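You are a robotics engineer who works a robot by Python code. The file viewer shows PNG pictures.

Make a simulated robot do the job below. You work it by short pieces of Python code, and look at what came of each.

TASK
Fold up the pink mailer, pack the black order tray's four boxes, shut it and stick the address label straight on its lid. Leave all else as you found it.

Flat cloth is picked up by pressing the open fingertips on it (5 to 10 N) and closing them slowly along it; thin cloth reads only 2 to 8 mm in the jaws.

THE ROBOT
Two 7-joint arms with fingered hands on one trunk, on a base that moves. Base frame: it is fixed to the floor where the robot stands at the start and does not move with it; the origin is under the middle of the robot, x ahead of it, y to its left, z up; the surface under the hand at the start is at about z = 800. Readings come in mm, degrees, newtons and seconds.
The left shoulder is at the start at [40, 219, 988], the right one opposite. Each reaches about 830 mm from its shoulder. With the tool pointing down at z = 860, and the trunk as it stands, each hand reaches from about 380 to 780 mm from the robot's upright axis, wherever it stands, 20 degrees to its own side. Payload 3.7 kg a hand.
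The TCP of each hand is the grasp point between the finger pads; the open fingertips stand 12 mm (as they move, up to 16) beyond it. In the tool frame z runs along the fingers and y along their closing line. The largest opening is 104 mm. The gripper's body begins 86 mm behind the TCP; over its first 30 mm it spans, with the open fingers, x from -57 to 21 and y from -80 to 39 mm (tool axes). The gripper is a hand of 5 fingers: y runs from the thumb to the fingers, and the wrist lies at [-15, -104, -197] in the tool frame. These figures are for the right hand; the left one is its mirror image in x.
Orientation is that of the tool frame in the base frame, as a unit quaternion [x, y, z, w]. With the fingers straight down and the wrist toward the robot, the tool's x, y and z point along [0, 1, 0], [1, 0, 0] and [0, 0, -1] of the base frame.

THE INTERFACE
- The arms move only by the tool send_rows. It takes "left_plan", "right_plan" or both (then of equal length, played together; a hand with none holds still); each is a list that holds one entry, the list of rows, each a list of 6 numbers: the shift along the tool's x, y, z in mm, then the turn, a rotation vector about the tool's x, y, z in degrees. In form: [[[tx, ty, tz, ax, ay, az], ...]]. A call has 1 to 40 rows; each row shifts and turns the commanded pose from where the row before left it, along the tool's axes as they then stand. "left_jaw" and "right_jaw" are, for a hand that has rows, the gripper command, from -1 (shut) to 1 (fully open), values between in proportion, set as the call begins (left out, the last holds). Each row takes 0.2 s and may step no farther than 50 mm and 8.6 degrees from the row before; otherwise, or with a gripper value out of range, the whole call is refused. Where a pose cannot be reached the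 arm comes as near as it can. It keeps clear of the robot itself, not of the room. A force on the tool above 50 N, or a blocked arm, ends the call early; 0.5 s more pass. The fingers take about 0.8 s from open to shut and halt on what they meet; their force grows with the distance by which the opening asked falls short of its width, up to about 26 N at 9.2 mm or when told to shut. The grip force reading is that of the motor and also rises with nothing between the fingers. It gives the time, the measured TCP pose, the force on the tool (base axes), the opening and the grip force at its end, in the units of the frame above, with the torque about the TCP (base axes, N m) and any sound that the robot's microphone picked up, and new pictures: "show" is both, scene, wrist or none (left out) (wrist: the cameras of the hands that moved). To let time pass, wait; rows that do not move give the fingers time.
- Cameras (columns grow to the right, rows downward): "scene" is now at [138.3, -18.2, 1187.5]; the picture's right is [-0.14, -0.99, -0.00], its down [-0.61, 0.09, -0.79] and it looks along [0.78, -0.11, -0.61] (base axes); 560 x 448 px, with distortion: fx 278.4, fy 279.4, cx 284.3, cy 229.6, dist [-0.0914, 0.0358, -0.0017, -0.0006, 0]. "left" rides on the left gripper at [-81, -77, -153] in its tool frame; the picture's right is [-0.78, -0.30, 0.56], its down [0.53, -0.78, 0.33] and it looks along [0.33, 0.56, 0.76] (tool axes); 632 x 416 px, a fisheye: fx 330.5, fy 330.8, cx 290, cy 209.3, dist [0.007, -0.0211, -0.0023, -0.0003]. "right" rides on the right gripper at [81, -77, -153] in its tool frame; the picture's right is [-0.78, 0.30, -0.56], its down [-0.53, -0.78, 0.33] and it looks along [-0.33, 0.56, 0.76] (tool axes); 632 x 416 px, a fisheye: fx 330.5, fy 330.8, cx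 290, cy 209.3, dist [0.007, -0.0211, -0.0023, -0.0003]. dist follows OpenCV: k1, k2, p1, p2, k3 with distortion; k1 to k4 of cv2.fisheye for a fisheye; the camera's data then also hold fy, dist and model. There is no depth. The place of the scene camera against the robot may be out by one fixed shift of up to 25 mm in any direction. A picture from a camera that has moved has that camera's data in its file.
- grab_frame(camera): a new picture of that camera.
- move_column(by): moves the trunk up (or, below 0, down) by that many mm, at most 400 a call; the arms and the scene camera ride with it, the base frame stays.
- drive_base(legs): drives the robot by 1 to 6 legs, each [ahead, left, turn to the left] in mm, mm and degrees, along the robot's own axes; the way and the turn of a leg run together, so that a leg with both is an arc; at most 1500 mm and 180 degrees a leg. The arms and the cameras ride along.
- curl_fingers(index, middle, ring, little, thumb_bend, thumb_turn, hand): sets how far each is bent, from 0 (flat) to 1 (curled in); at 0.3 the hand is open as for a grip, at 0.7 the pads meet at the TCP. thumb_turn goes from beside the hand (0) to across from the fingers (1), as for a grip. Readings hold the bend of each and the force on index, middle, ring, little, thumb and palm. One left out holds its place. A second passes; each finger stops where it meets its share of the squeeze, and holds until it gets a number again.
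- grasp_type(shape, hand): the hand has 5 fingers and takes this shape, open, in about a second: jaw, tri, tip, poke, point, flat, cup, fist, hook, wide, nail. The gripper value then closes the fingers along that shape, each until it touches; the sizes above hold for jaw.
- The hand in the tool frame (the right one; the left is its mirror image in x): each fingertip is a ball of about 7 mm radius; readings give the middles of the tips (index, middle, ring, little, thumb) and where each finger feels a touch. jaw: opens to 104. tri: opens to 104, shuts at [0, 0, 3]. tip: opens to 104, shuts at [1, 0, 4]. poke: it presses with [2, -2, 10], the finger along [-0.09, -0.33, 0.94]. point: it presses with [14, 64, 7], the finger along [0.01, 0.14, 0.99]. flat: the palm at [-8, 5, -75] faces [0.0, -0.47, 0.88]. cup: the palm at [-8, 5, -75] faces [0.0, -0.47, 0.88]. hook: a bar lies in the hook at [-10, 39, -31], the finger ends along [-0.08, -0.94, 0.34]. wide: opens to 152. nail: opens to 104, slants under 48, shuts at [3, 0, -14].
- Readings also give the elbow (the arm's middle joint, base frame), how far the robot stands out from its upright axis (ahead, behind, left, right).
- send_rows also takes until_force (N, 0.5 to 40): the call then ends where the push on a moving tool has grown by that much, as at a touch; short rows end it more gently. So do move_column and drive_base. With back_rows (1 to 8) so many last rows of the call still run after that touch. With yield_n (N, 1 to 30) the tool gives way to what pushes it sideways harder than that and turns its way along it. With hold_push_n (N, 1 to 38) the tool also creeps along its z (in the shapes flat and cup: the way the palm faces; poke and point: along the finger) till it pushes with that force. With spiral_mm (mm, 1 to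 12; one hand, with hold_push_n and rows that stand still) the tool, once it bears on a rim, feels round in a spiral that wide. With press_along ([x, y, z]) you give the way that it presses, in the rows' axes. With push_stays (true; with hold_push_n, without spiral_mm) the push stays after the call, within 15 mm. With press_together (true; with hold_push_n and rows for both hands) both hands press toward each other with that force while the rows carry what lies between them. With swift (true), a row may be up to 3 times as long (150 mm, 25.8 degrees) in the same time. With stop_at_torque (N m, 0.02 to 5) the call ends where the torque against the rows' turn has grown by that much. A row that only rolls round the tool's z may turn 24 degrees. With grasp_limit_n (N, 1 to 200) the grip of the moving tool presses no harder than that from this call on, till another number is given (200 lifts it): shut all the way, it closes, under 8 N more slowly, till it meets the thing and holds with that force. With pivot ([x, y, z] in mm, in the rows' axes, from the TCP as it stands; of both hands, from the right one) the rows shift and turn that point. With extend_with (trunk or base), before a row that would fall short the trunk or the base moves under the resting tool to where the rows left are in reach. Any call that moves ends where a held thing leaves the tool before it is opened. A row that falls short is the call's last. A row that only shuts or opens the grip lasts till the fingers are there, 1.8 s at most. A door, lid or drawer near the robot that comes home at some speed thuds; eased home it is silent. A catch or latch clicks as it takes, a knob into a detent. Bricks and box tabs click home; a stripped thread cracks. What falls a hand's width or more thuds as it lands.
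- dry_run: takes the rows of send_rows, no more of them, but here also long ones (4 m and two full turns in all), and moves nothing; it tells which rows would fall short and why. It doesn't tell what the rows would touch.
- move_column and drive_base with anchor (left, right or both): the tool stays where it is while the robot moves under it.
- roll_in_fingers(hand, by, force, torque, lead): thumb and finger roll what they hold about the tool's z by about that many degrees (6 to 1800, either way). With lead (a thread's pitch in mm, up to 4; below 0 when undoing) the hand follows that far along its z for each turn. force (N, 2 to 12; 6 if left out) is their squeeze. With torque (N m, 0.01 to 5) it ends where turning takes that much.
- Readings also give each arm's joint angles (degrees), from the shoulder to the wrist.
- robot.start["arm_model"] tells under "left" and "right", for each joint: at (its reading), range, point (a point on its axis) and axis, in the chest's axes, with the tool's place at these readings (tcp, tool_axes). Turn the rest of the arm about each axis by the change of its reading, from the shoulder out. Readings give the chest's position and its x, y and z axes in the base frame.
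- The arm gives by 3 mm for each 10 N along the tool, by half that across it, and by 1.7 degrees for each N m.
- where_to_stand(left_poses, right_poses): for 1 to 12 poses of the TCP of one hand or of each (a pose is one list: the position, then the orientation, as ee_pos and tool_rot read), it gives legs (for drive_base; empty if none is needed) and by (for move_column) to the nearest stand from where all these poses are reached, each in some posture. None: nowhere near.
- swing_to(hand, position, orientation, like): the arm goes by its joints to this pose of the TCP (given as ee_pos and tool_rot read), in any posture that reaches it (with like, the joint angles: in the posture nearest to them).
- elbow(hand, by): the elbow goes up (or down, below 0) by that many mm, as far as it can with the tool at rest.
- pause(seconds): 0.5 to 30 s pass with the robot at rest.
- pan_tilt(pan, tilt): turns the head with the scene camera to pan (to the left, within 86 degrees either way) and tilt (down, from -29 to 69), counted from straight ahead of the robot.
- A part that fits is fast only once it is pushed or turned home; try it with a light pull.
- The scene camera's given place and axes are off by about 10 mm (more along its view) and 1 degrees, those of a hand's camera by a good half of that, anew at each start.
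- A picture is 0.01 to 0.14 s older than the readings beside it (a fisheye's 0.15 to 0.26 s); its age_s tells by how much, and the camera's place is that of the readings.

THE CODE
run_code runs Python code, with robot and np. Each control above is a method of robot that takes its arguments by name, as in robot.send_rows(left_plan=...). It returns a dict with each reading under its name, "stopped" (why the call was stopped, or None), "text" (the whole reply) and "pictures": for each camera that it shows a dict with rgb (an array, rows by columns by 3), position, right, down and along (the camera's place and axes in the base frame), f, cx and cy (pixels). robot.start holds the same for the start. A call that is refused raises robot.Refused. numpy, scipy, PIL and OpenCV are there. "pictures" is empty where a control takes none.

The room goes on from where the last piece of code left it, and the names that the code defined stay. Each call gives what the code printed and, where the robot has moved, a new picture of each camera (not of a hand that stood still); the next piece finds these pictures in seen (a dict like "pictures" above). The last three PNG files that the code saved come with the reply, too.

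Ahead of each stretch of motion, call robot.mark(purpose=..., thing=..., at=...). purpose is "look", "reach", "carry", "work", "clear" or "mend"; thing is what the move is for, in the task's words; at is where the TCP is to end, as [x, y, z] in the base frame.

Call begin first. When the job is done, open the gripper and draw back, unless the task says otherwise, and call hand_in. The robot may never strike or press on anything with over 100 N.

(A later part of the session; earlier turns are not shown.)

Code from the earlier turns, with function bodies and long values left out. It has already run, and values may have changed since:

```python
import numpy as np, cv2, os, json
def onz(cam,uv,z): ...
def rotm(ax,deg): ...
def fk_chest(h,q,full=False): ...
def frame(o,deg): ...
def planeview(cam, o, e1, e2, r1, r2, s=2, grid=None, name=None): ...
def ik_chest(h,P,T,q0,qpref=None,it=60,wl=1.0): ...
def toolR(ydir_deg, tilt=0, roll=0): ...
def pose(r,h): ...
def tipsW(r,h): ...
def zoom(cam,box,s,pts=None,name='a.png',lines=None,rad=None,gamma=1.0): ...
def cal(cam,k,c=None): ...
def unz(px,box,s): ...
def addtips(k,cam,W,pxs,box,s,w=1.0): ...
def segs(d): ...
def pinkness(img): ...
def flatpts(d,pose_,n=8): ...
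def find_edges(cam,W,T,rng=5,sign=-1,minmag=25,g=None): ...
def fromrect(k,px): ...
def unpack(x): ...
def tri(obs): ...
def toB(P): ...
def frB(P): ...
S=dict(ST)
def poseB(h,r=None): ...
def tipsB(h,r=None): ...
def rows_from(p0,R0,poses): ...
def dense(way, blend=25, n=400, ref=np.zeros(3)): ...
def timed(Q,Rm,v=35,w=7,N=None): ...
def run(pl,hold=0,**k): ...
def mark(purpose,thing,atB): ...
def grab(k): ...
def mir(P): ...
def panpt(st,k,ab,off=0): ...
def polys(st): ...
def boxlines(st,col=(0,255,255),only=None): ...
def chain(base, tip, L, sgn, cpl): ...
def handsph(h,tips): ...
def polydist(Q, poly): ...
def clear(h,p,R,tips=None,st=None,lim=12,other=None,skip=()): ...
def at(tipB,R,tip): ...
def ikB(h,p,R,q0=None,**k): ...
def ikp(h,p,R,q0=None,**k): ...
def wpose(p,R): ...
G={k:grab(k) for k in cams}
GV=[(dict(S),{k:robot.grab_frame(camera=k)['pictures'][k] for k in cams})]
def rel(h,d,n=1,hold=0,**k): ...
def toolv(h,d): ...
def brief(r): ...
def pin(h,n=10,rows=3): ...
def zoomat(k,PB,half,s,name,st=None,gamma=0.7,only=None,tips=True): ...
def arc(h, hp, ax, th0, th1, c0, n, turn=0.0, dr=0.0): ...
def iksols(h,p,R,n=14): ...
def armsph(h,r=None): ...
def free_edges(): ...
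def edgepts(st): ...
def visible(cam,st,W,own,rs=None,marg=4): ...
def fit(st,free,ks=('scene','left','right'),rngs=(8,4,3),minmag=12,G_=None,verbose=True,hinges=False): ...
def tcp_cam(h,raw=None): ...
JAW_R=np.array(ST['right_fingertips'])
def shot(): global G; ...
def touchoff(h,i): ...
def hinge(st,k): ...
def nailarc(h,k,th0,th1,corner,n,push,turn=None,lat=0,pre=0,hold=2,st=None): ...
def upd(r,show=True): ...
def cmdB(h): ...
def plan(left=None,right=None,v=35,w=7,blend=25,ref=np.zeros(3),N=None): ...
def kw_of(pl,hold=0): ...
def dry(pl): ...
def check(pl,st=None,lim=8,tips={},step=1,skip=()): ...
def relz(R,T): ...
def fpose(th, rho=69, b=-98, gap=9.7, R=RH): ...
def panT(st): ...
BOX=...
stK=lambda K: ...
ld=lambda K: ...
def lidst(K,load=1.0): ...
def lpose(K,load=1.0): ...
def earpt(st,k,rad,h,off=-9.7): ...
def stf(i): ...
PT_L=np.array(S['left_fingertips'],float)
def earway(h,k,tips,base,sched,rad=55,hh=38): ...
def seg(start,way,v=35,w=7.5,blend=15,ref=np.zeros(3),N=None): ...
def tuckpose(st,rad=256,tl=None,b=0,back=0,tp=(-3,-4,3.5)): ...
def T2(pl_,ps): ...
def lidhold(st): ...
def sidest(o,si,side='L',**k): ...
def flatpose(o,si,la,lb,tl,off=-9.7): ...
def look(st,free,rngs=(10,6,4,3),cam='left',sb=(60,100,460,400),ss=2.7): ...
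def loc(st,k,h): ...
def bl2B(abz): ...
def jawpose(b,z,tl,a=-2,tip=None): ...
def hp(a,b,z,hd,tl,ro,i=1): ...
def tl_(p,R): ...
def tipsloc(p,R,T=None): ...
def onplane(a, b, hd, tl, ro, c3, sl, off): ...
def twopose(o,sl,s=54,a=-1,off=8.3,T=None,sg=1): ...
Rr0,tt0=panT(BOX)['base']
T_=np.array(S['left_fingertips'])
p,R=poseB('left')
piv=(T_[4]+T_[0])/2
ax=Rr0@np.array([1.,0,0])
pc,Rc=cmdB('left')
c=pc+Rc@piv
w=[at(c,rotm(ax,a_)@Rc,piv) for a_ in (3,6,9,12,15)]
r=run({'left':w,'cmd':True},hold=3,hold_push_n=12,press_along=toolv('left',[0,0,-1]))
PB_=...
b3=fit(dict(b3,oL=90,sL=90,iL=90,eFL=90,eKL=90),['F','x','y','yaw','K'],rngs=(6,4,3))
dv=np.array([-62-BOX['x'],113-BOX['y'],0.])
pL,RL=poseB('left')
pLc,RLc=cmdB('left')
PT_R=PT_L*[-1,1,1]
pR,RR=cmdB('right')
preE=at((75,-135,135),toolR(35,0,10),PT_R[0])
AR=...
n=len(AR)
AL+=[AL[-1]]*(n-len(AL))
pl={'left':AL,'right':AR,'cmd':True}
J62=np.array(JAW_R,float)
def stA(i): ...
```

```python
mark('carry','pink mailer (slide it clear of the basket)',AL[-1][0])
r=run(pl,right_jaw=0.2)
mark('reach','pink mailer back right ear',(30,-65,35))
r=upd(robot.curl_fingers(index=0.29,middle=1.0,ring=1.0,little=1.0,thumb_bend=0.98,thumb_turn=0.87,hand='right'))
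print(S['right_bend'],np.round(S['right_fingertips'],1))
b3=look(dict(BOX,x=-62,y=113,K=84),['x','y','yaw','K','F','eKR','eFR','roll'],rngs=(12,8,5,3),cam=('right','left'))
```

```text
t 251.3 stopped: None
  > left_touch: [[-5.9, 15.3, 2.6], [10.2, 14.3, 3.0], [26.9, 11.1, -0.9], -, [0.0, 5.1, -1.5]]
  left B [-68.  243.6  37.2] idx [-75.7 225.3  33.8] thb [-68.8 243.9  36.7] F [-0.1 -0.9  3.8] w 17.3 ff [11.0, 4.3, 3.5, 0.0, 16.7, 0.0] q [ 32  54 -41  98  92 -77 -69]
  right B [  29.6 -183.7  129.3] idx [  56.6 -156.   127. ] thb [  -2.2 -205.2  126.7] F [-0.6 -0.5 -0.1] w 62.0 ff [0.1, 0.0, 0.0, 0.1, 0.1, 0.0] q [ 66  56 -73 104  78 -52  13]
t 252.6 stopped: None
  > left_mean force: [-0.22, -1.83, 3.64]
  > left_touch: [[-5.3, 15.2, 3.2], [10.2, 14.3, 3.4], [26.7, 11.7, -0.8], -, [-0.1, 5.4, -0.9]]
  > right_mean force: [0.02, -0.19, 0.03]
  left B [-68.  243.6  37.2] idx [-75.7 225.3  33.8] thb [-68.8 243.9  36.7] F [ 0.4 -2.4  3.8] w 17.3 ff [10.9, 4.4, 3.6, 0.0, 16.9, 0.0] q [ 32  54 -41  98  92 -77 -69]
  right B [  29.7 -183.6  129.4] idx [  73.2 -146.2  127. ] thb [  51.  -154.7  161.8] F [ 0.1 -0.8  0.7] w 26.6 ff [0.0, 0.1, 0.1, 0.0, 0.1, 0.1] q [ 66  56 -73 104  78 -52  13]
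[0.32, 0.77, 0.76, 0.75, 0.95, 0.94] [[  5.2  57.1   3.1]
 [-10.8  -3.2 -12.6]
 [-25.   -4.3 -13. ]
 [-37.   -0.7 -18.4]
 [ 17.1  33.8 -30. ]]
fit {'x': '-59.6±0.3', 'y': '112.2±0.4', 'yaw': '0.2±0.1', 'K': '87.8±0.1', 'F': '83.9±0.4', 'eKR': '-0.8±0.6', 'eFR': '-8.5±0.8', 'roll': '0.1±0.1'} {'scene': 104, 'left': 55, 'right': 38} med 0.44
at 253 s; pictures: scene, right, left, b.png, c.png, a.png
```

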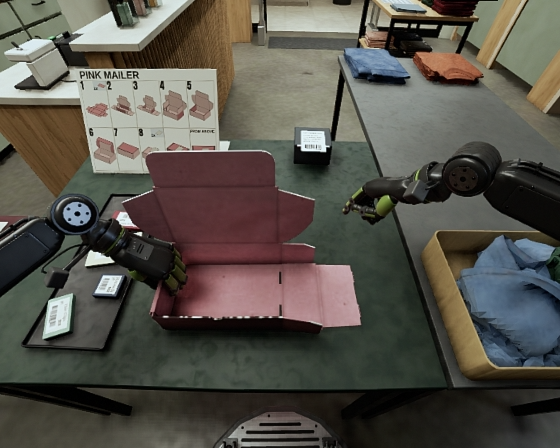

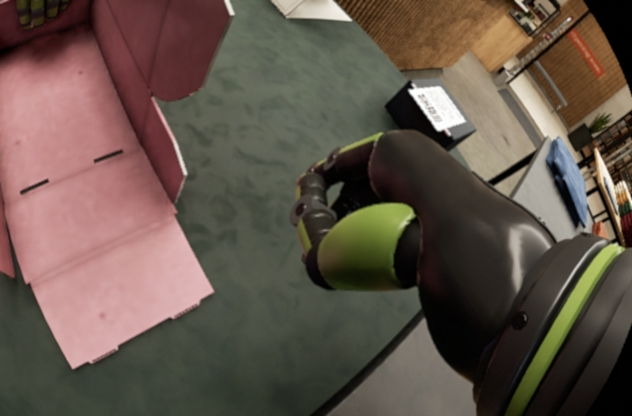

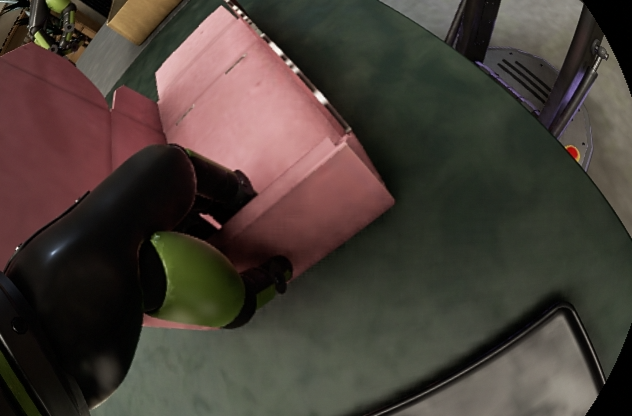

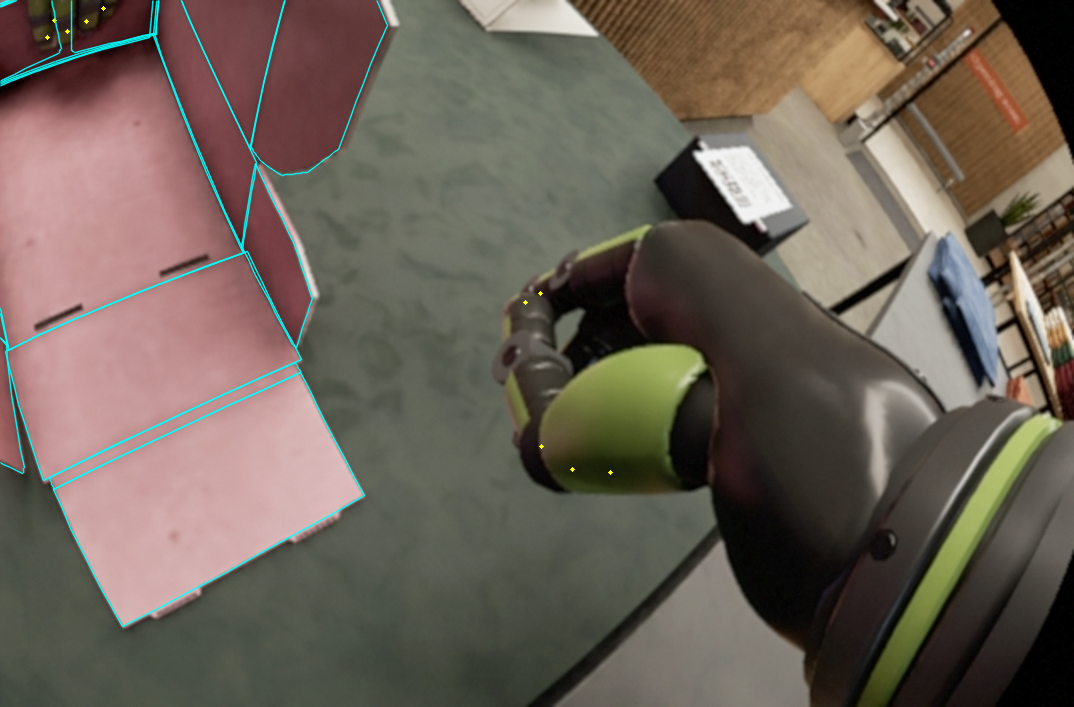

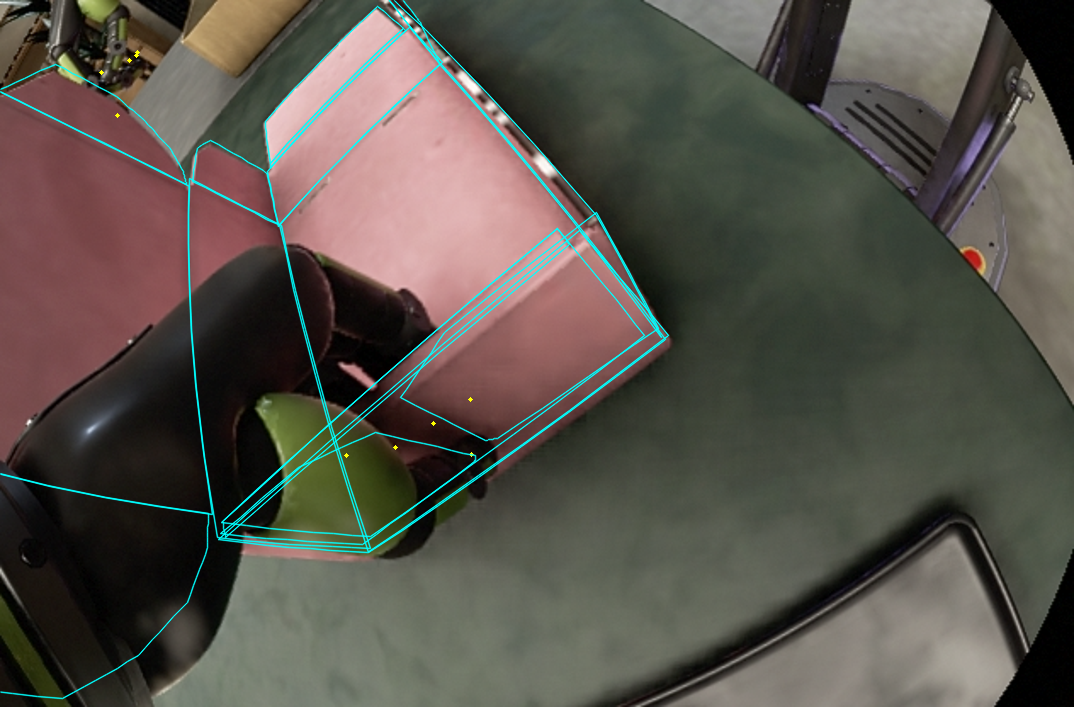

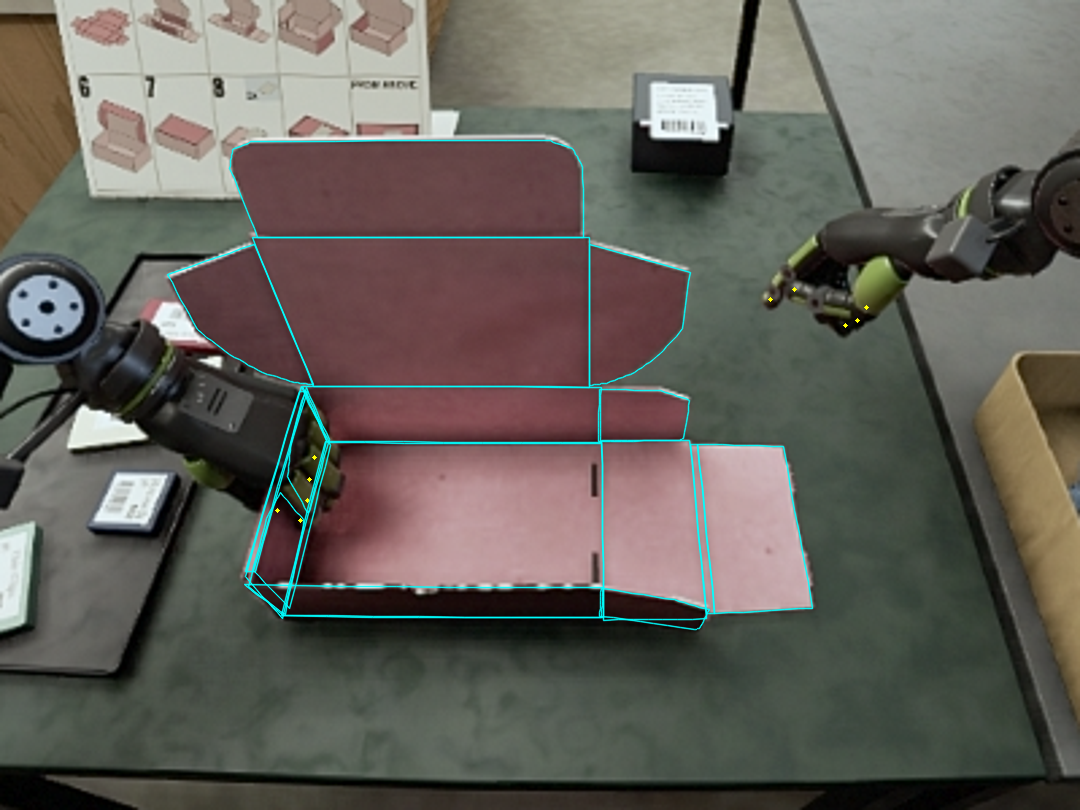

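```python
BOX.update({k:b3[k] for k in ('x','y','yaw','K','F','eFR')}); BOX['eKR']=0; Rr0,tt0=panT(BOX)['base']
PT_R=PT_L*[-1,1,1]; PT_R[0]=[6,58,3]
schK=[(0,0,84,24,16,-22),(0,0,84,24,16,-11),(15,1,83,24,14,-10),(38,2,81,25,11,-9.7),(62,1,78,25,8,-9.7),(88,0,74,25,4,-9.7),(112,-1,70,25,0,-9.7),(132,-2,67,25,-3,-9.7),(150,-3,64,25,-5,-9.7)]
wK,sK=earway('right','eKR',PT_R,BOX,schK,rad=56,hh=42)
B2=dict(BOX,eKR=80)
schF=[(-8,0,86,18,-6,-24),(-8,1,86,18,-6,-12),(12,3,87,18,-5,-10),(38,4,88,18,-4,-9.7),(62,3,89,18,-2,-9.7),(88,1,91,18,0,-9.7),(112,0,94,18,0,-9.7),(132,-1,96,18,0,-9.7),(150,-1,98,18,0,-9.7)]
wF,sF=earway('right','eFR',PT_R,B2,schF,rad=56,hh=40)
qr=np.array([40,40,-40,70,110,-80,-70.])
for (p,R),st in list(zip(wK,sK))+list(zip(wF,sF)):
    q,e,ea,pts=ikB('right',p,R,qr)
    print(np.round(p+R@PT_R[0]),np.round(q).astype(int),round(e,1),clear('right',p,R,tips=PT_R,st=st,lim=14,skip=('i2',),other=('left',*poseB('left'),None)))
app=[at((58,-105,70),toolR(65,15,14),PT_R[0])]
A=seg(cmdB('right'),app+wK[:1],32,7.5,20,PT_R[0]); print(len(A)); check({'right':A},BOX,tips={'right':PT_R},lim=20); dry({'right':A+seg(A[-1],wK[1:],20,6,8,PT_R[0]),'cmd':True})
```

```text
[ 43. -63.  40.] [ 42  23 -35  53 102 -80 -74] 0.0 {'eKR': ('t2', 10.4)}
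[ 32. -63.  41.] [ 40  25 -35  58 102 -79 -72] 0.0 {'eKR': ('i1', 2.2)}
[ 16. -64.  41.] [ 35  28 -34  67 102 -76 -70] 0.0 {'eKR': ('i1', 3.4)}
[ -7. -57.  41.] [ 27  30 -31  78  99 -71 -67] 0.0 {'eKR': ('i1', 5.9)}
[-24. -42.  42.] [ 22  32 -31  88  96 -63 -63] 0.0 {'eKR': ('i1', 7.8)}
[-34. -19.  43.] [ 19  35 -35  97  90 -53 -57] 0.0 {'eKR': ('i1', 9.1)}
[-33.   5.  44.] [ 20  36 -42 102  81 -42 -48] 0.0 {'eKR': ('i1', 9.8)}
[-24.  23.  45.] [ 22  36 -47 104  71 -36 -39] 0.0 {'eKR': ('i1', 9.9)}
[-12.  36.  44.] [ 23  34 -49 104  61 -34 -30] 0.0 {'eKR': ('i1', 9.6)}
[-173.  -61.   36.] [  6  56 -39 121  88 -44 -63] 0.0 {'eFR': ('i1', 13.2)}
[-160.  -62.   37.] [  7  54 -38 119  89 -46 -64] 0.0 {'eFR': ('i1', 1.7)}
[-138.  -65.   39.] [ 11  51 -36 114  92 -52 -66] 0.0 {'eFR': ('i1', 3.0)}
[-112.  -58.   40.] [ 16  47 -38 108  92 -57 -66] 0.0 {'eFR': ('i1', 5.7)}
[-95. -42.  42.] [ 22  43 -40 104  93 -59 -64] 0.0 {'eFR': ('i1', 7.2)}
[-86. -19.  44.] [ 27  38 -44 100  93 -62 -63] 0.0 {'eFR': ('i1', 8.0)}
[-88.   5.  45.] [ 30  35 -47  97  92 -63 -63] 0.0 {'eFR': ('i1', 7.9)}
[-96.  23.  45.] [ 32  33 -50  97  91 -62 -62] 0.0 {'eFR': ('i1', 7.2), 'eKR': ('r0', 0.2)}
[-108.   36.   43.] [ 32  32 -52  98  91 -62 -62] 0.0 {'eFR': ('i1', 5.7), 'eKR': ('l1', 4.5)}
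8
near: {'r:eKR': (('t2', 10.4), 7)}
dry: every row is in reach []
at 253 s; pictures: scene
```

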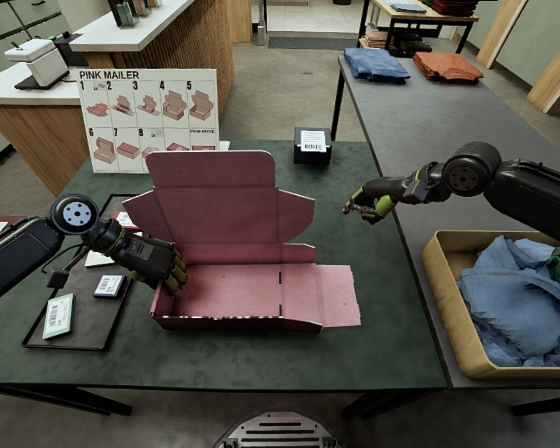

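```python
pLc,RLc=poseB('left'); pLc=cmdB('left')[0]; RLc=cmdB('left')[1]
AL=seg((pLc,RLc),[(pLc+[0,0,-3.2],RLc)],10,N=3); AL+=[AL[-1]]*(len(A)-3)
mark('reach','pink mailer back right ear',A[-1][0])
r=run({'right':A,'left':AL,'cmd':True})
print(S['right_bend'],np.round(S['right_fingertips'],1)); print(loc(BOX,'eKR','right'))
```

```text
t 254.7 stopped: None
  > left_touch: [[-5.8, 14.8, 2.8], [10.1, 14.8, 2.3], [26.7, 11.8, -1.1], -, [0.4, 5.2, -0.2]]
  left B [-67.9 243.8  36.8] idx [-75.7 225.5  33.5] thb [-68.7 244.1  36.3] F [-0.7  0.4  8. ] w 17.2 ff [10.6, 4.1, 3.6, 0.1, 18.2, 0.0] q [ 32  55 -41  98  93 -78 -69]
  right B [  38.7 -115.3   18.7] idx [ 45.  -57.9  42.8] thb [ 35.5 -96.2  63. ] F [ 0.5  0.3 -0.6] w 28.3 ff [0.0, 0.0, 0.1, 0.1, 0.0, 0.0] q [ 50  31 -60  55 123 -70 -76]
[0.28, 0.98, 0.97, 0.9, 1.0, 0.88] [[  6.2  62.2   2.2]
 [ -9.9  -9.6 -54.1]
 [-23.4 -16.3 -57.3]
 [-32.  -19.6 -46.9]
 [ 17.1  33.8 -30. ]]
[[ 123.7 -170.6  -23.8]
 [ 141.2 -260.9  -35.2]
 [ 138.1 -269.6  -47.5]
 [ 125.6 -269.   -53.4]
 [ 143.5 -208.8  -13.3]]
at 255 s; pictures: scene, right
```

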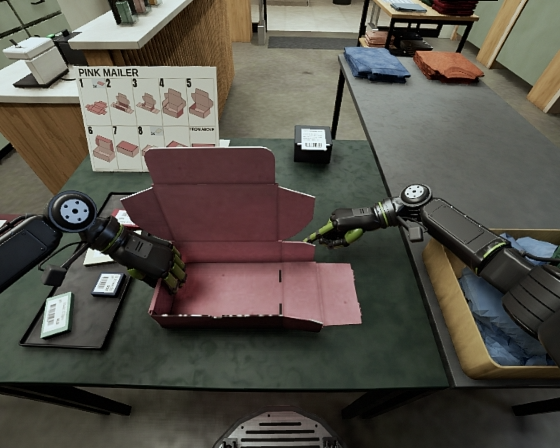

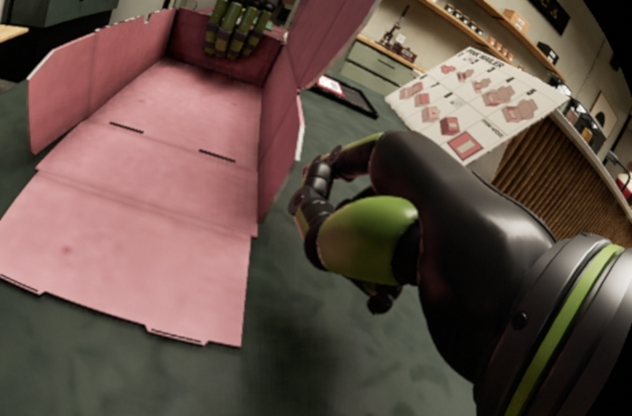

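```python
print('elbow',np.round(toB(S['right_elbow'])))
PT_R=np.array(S['right_fingertips'],float)
wK,sK=earway('right','eKR',PT_R,BOX,schK,rad=56,hh=42)
schF=[(-8,0,86,18,-6,-24),(-8,1,86,18,-6,-12),(12,3,86,18,-5,-10),(38,4,87,18,-4,-9.7),(62,3,87,18,-3,-9.7),(88,1,88,18,-3,-9.7),(112,0,89,18,-3,-9.7),(132,-1,90,18,-3,-9.7),(150,-1,90,18,-3,-9.7)]
wF,sF=earway('right','eFR',PT_R,B2,schF,rad=56,hh=40)
for (p,R),st in list(zip(wK,sK))+list(zip(wF,sF)):
    c=clear('right',p,R,tips=PT_R,st=st,lim=3,skip=('i2',))
    if c: print(st['eKR'],st['eFR'],c)
Bq=seg(cmdB('right'),wK[1:],20,6,8,PT_R[0])
mark('work','pink mailer back right ear (fold in)',Bq[-1][0])
r=run({'right':Bq,'cmd':True})
mid=[at((-30,12,46),toolR(68,24,-3),PT_R[0]),at((-40,-35,46),toolR(74,22,-4),PT_R[0]),at((-75,-85,44),toolR(80,20,-5),PT_R[0]),at((-135,-108,40),toolR(84,18,-6),PT_R[0]),at((-178,-103,37),toolR(86,18,-6),PT_R[0])]
A=seg(cmdB('right'),mid+wF[:1],33,blend=16,ref=PT_R[0])
for i,(p,R) in enumerate(A): print(i,np.round(p+R@PT_R[0]),clear('right',p,R,tips=PT_R,st=B2,lim=10))
```

```text
elbow [-201. -367.  224.]
0 -8.470631147015188 {'eKR': ('i1', 1.4)}
80 -8 {'eFR': ('i1', 1.3)}
t 258.0 stopped: None
  > left_touch: [[-7.1, 14.8, 3.2], [10.1, 12.6, 2.3], [27.1, 11.9, -1.0], -, [-1.0, 5.0, 0.2]]
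  > right_touch: [[4.4, 72.4, 3.7], -, -, -, -]
  left B [-67.7 244.1  36.7] idx [-75.4 225.7  33.4] thb [-68.5 244.4  36.2] F [-1.   1.3  8.4] w 16.4 ff [11.7, 3.8, 3.2, 0.0, 19.3, 0.0] q [ 32  55 -41  98  93 -78 -69]
  right B [-29.2 -18.6  19.7] idx [-12.5  38.3  45.2] thb [-39.2   6.5  60.3] F [ 0.   0.  -0.1] w 28.5 ff [0.5, 0.0, 0.0, 0.0, 0.0, 0.0] q [ 37  42 -69 105  57 -22 -15]
0 [-20.  25.  45.] {'eKR': ('t1', -7.2)}
1 [-33.  -2.  46.] {'eKR': ('i1', -8.8)}
2 [-40. -32.  46.] {'eKR': ('i2', 4.9)}
3 [-57. -59.  45.] {}
4 [-77. -83.  44.] {}
5 [-106.  -97.   42.] {}
6 [-138. -106.   40.] {}
7 [-170. -103.   38.] {}
8 [-175.  -74.   36.] {}
9 [-173.  -61.   36.] {}
at 258 s; pictures: scene, right
```

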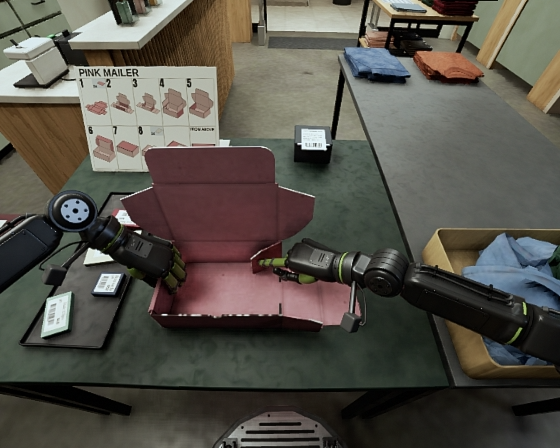

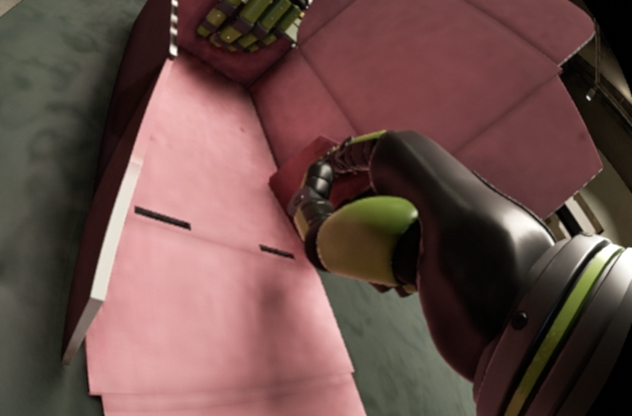

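```python
print(len(A), [np.round(p,0) for p,R in A][::3])
print([np.round(p+R@PT_R[0],0) for p,R in A])
print('wF',[np.round(p+R@PT_R[0],0) for p,R in wF])
for p,R in wF: print(np.round(R[:,1],2),np.round(R[:,2],2))
print(np.round(cmdB('right')[0],1), np.round(tipsB('right'),1))
print(S['right_wrist_force'],S['left_wrist_force'])
b=look(dict(BOX,eKR=145),[],cam=('left','right'))
```

```text
10 [array([-36., -30.,  21.]), array([ -62., -118.,   25.]), array([-136., -167.,   23.]), array([-169., -121.,   19.])]
[array([-20.,  25.,  45.]), array([-33.,  -2.,  46.]), array([-40., -32.,  46.]), array([-57., -59.,  45.]), array([-77., -83.,  44.]), array([-106.,  -97.,   42.]), array([-138., -106.,   40.]), array([-170., -103.,   38.]), array([-175.,  -74.,   36.]), array([-173.,  -61.,   36.])]
wF [array([-173.,  -61.,   36.]), array([-160.,  -62.,   37.]), array([-138.,  -65.,   39.]), array([-112.,  -58.,   40.]), array([-95., -42.,  42.]), array([-86., -19.,  44.]), array([-88.,   5.,  45.]), array([-96.,  23.,  45.]), array([-108.,   36.,   43.])]
[0.03 0.95 0.31] [ 0.12  0.3  -0.95]
[0.03 0.95 0.31] [ 0.12  0.3  -0.95]
[0.04 0.95 0.31] [ 0.1   0.3  -0.95]
[0.02 0.95 0.31] [ 0.08  0.31 -0.95]
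[0.03 0.95 0.31] [ 0.06  0.31 -0.95]
[0.01 0.95 0.31] [ 0.06  0.31 -0.95]
[-0.    0.95  0.31] [ 0.05  0.31 -0.95]
[-0.02  0.95  0.31] [ 0.05  0.31 -0.95]
[-0.02  0.95  0.31] [ 0.05  0.31 -0.95]
[-29.2 -18.6  19.7] [[-12.5  38.3  45.2]
 [-37.5 -49.2  70.2]
 [-27.3 -58.2  74. ]
 [-16.4 -65.6  78.7]
 [-39.2   6.5  60.3]]
[0.0, 0.0, -0.1] [-0.7, 1.5, 8.4]
at 259 s; pictures: b.png, c.png, a.png
```

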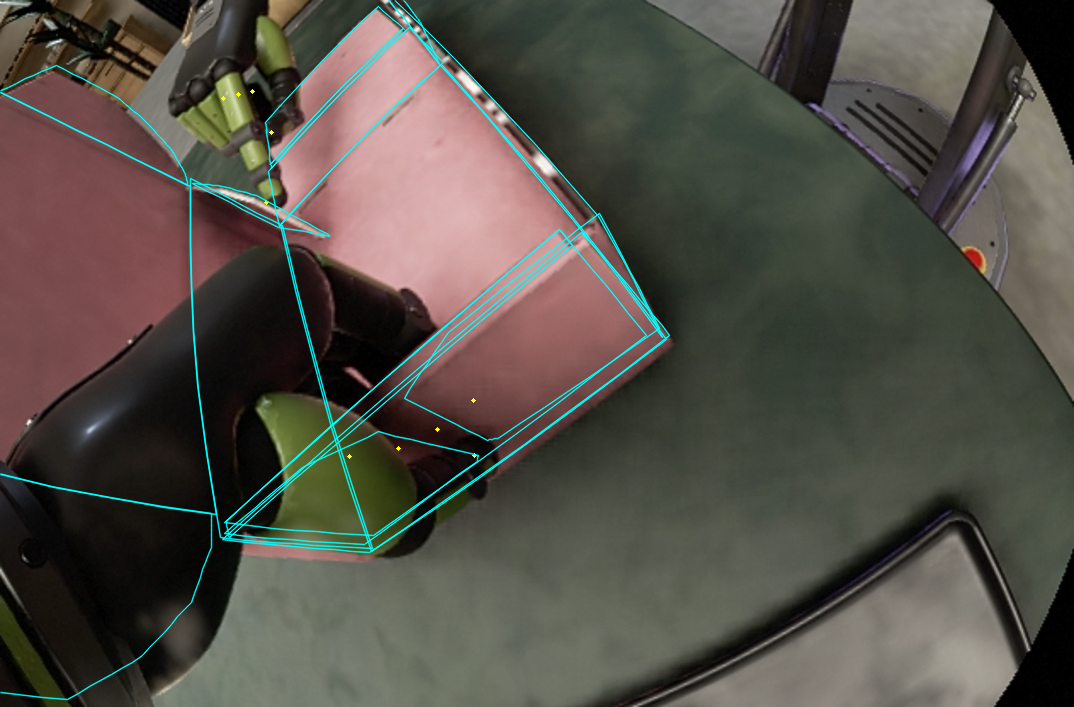

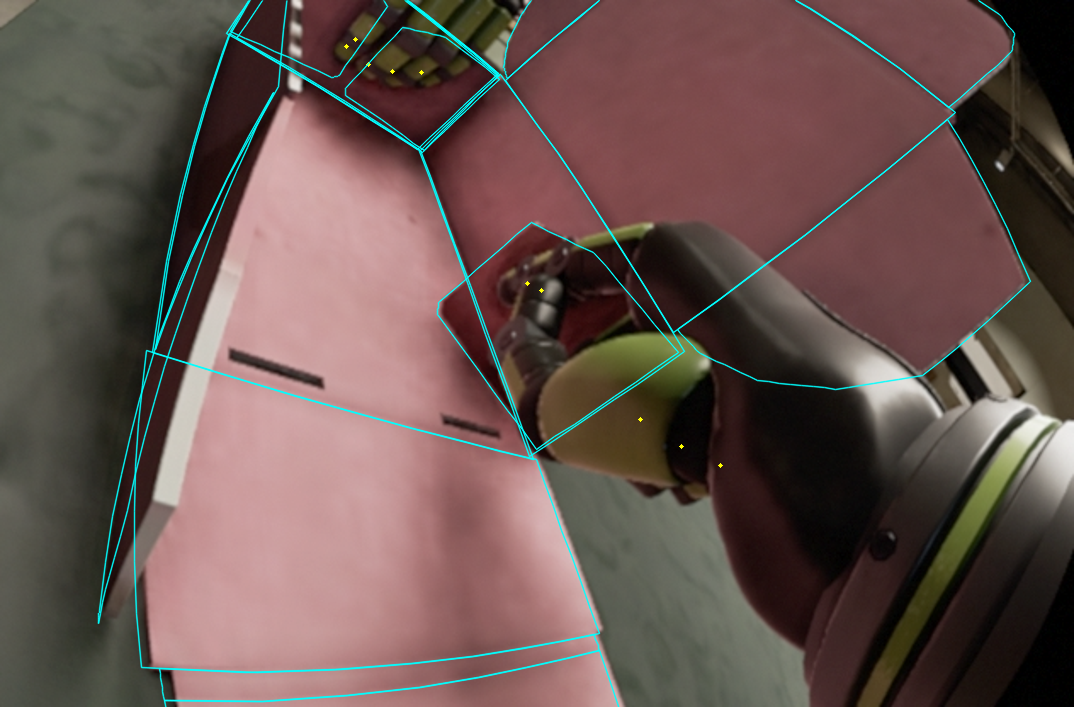

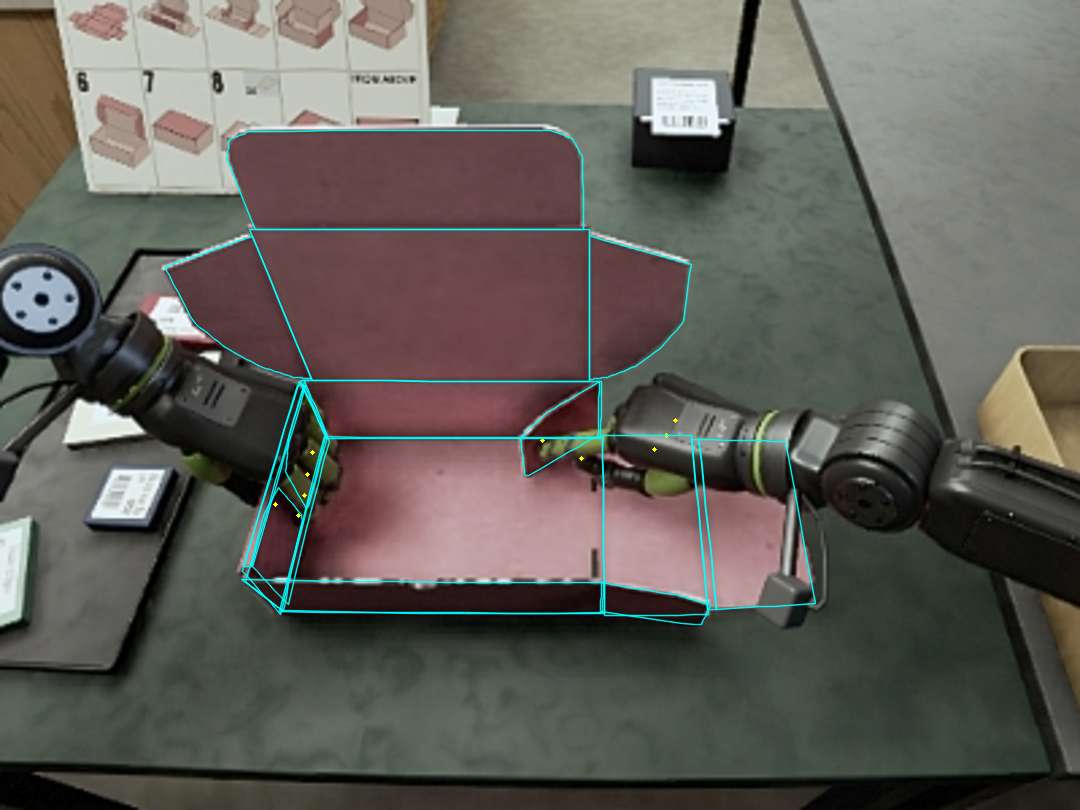

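```python
check({'right':A[2:]},B2,8)
mark('reach','front right ear of the pink mailer',A[-1][0])
r=run({'right':A,'cmd':True})
BOX['eKR']=80
b=look(BOX,['eKR','eFR','F'],rngs=(12,8,5,3),cam=('left','right'))
print({k:round(b[k],1) for k in('eKR','eFR','F')}, np.round(tipsB('right')[0],1))
```

```text
near: {'r:eKR': (('i2', 3.1), 0)}
t 261.1 stopped: None
  > left_touch: [[-7.4, 15.3, 3.6], [10.6, 13.3, 2.8], [27.5, 12.0, -1.2], -, [0.3, 5.0, -0.4]]
  left B [-67.7 244.   36.7] idx [-75.4 225.6  33.4] thb [-68.4 244.3  36.2] F [-0.4  0.4  7.7] w 16.4 ff [11.3, 3.6, 3.0, 0.0, 19.2, 0.1] q [ 32  54 -41  98  93 -78 -69]
  right B [-168.5 -120.9   19.8] idx [-180.6  -63.3   34.3] thb [-187.3  -96.2   57.3] F [ 0.1 -0.5  0.4] w 25.8 ff [0.1, 0.0, 0.0, 0.1, 0.1, 0.0] q [ 35  66 -75 122  99 -26 -66]
fit {'eKR': '78.4±0.6', 'eFR': '-9.8±0.8', 'F': '84.7±0.2'} {'scene': 96, 'left': 34, 'right': 55} med 0.77
{'eKR': 78.4, 'eFR': -9.8, 'F': 84.7} [-180.6  -63.3   34.3]
at 261 s; pictures: scene, right, b.png, c.png, a.png
```

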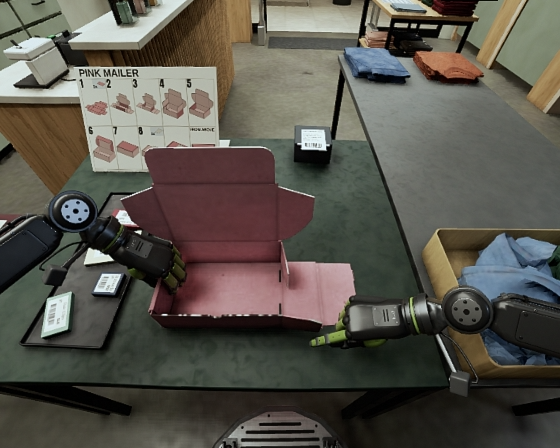

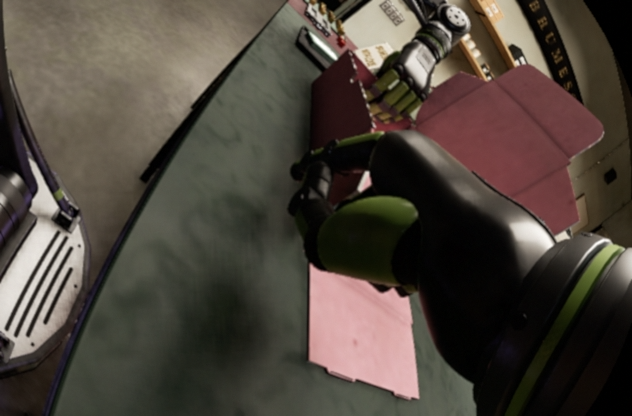

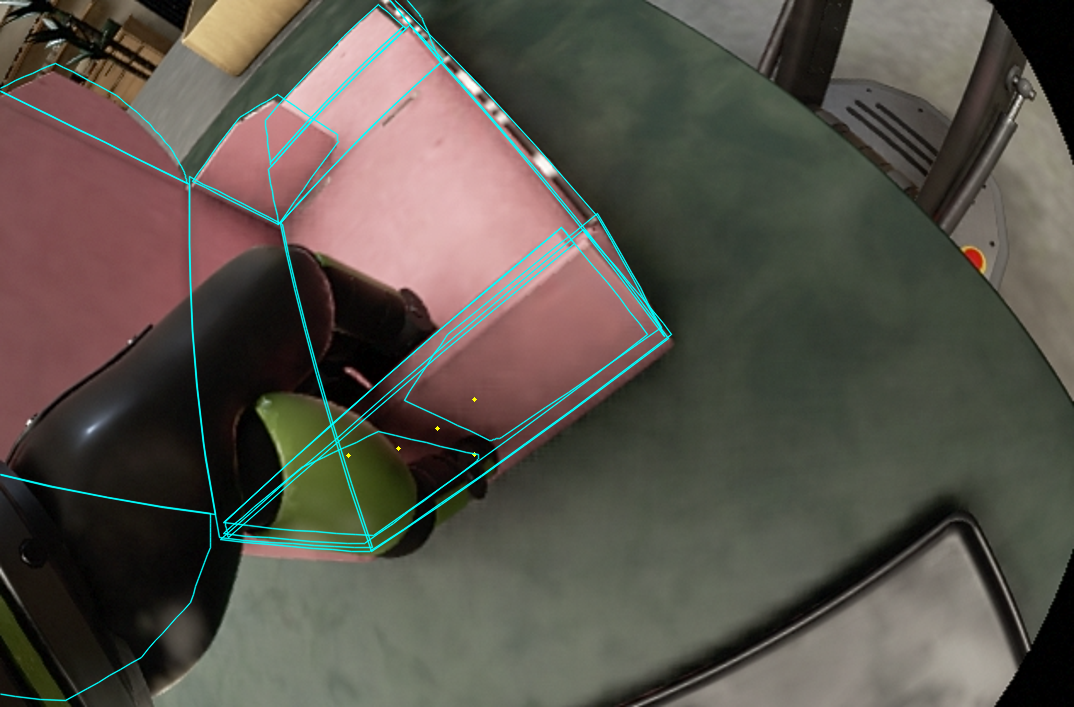

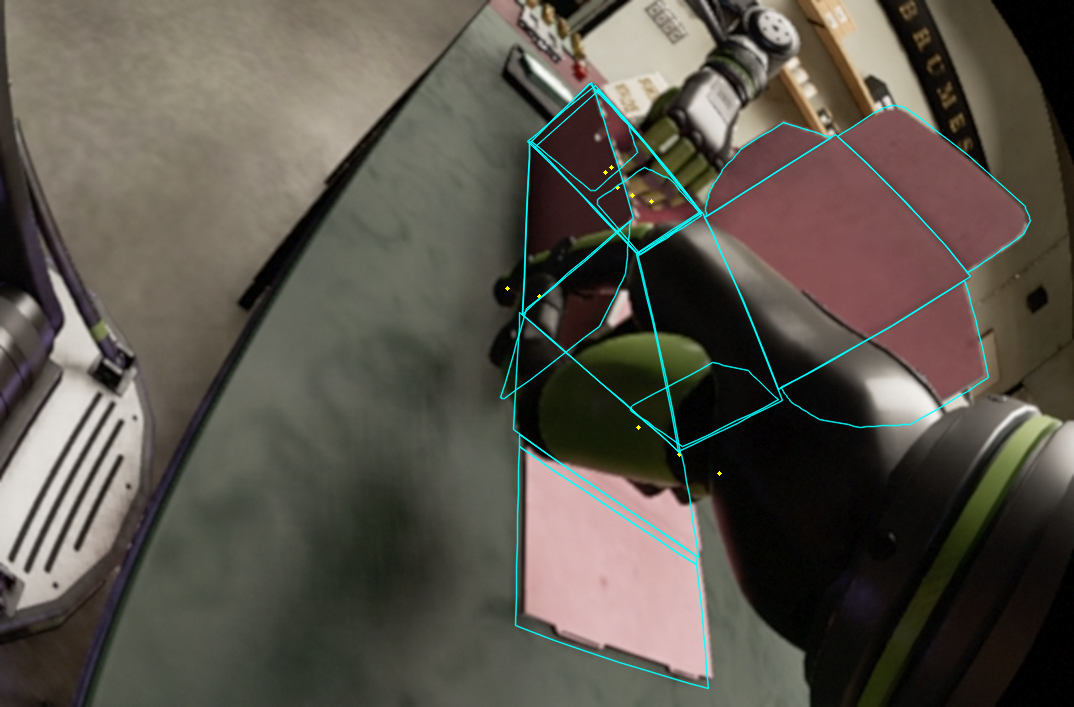

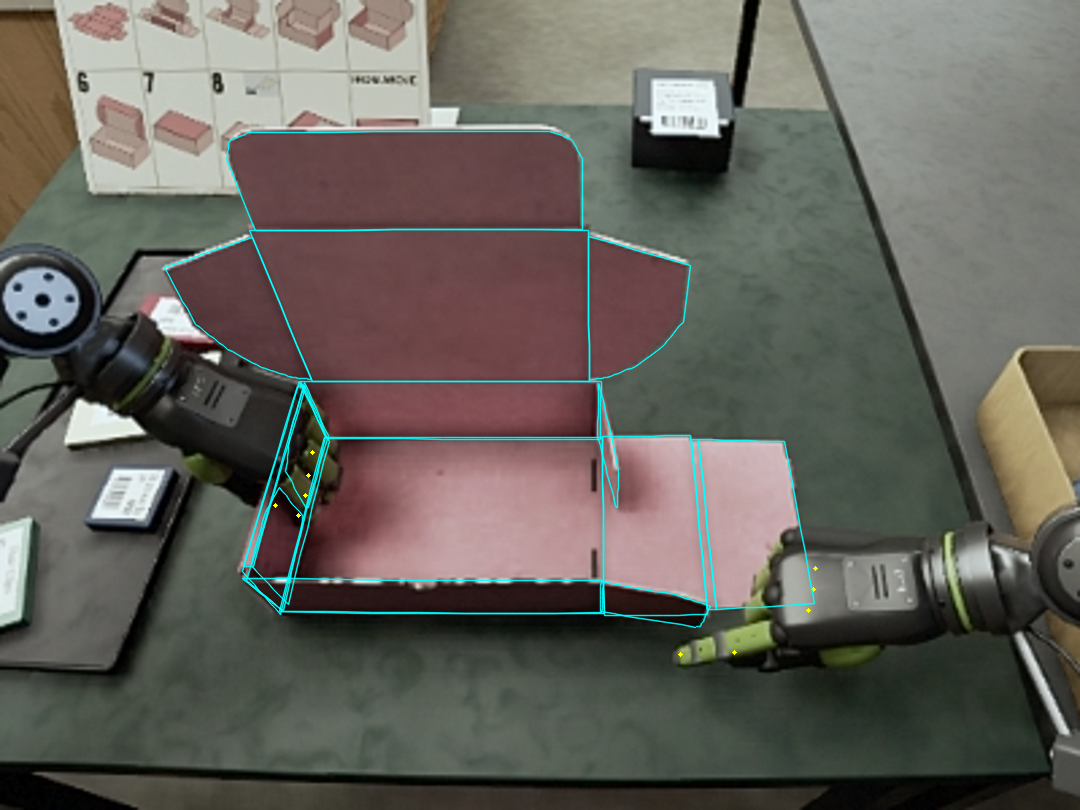

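```python
BOX.update(eKR=78.4,eFR=-9.5,F=84.5)
print(np.round(S['right_fingertips'],1), np.round(PT_R,1))
Sw=seg(cmdB('right'),wF[1:],20,6,8,PT_R[0])
print(len(Sw))
for i,(p,R) in enumerate(Sw):
    print(i,np.round(p+R@PT_R[0],0),clear('right',p,R,None,dict(BOX,eFR=150),12))
```

```text
[[ 14.1  58.9   2.1]
 [-10.2  -7.1 -58.3]
 [-23.5  -9.3 -62.3]
 [-36.9  -9.6 -66.4]
 [ 16.2  34.4 -30.4]] [[  6.2  62.2   2.2]
 [ -9.9  -9.6 -54.1]
 [-23.4 -16.3 -57.3]
 [-32.  -19.6 -46.9]
 [ 17.1  33.8 -30. ]]
10
0 [-164.  -62.   37.] {}
1 [-145.  -64.   39.] {}
2 [-126.  -62.   40.] {}
3 [-109.  -55.   40.] {}
4 [-96. -41.  42.] {}
5 [-88. -24.  44.] {}
6 [-87.  -5.  45.] {}
7 [-92.  14.  45.] {}
8 [-102.   30.   44.] {'eFR': ('i2', 3.0), 'eKR': ('l0', 9.0)}
9 [-108.   36.   43.] {'eFR': ('i2', -5.2), 'eKR': ('l0', 10.3)}
at 261 s; pictures: none, as the robot has not moved
```

```python
mark('work','front right ear of the pink mailer',Sw[-1][0])
r=run({'right':Sw,'cmd':True})
b=look(dict(BOX,eFR=155),['eKR','eFR','F','x','y','yaw'],rngs=(10,6,4,3),cam=('left','right'))
print(np.round(tipsB('right')[0],1),np.round(S['right_fingertips'][0],1))
```

```text
t 263.5 stopped: None
  > left_touch: [[-6.2, 14.9, 2.9], [11.6, 13.5, 3.4], [27.2, 10.8, -0.7], -, [0.3, 4.9, -1.1]]
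  > right_touch: [[19.2, 63.0, 7.7], -, -, -, -]
  left B [-67.7 243.5  35.3] idx [-75.5 225.1  32. ] thb [-68.5 243.8  34.8] F [-0.7  0.4  7.8] w 16.5 ff [11.9, 3.5, 2.9, 0.1, 19.1, 0.0] q [ 33  55 -41  98  93 -78 -69]
  right B [-99.8 -24.3  25.3] idx [-115.1   31.1   39.7] thb [-117.9   -1.    64.1] F [ 1.1 -0.8 -0.8] w 25.6 ff [0.8, 0.1, 0.0, 0.0, 0.1, 0.0] q [ 49  44 -80 107  96 -35 -52]
fit {'eKR': '81.7±1.7', 'eFR': '155.3±0.6', 'F': '84.0±0.2', 'x': '-56.3±0.3', 'y': '113.8±0.5', 'yaw': '1.3±0.1'} {'scene': 89, 'left': 45, 'right': 62} med 0.66
[-115.1   31.1   39.7] [14.5 57.3  2.9]
at 264 s; pictures: scene, right, b.png, c.png, a.png
```

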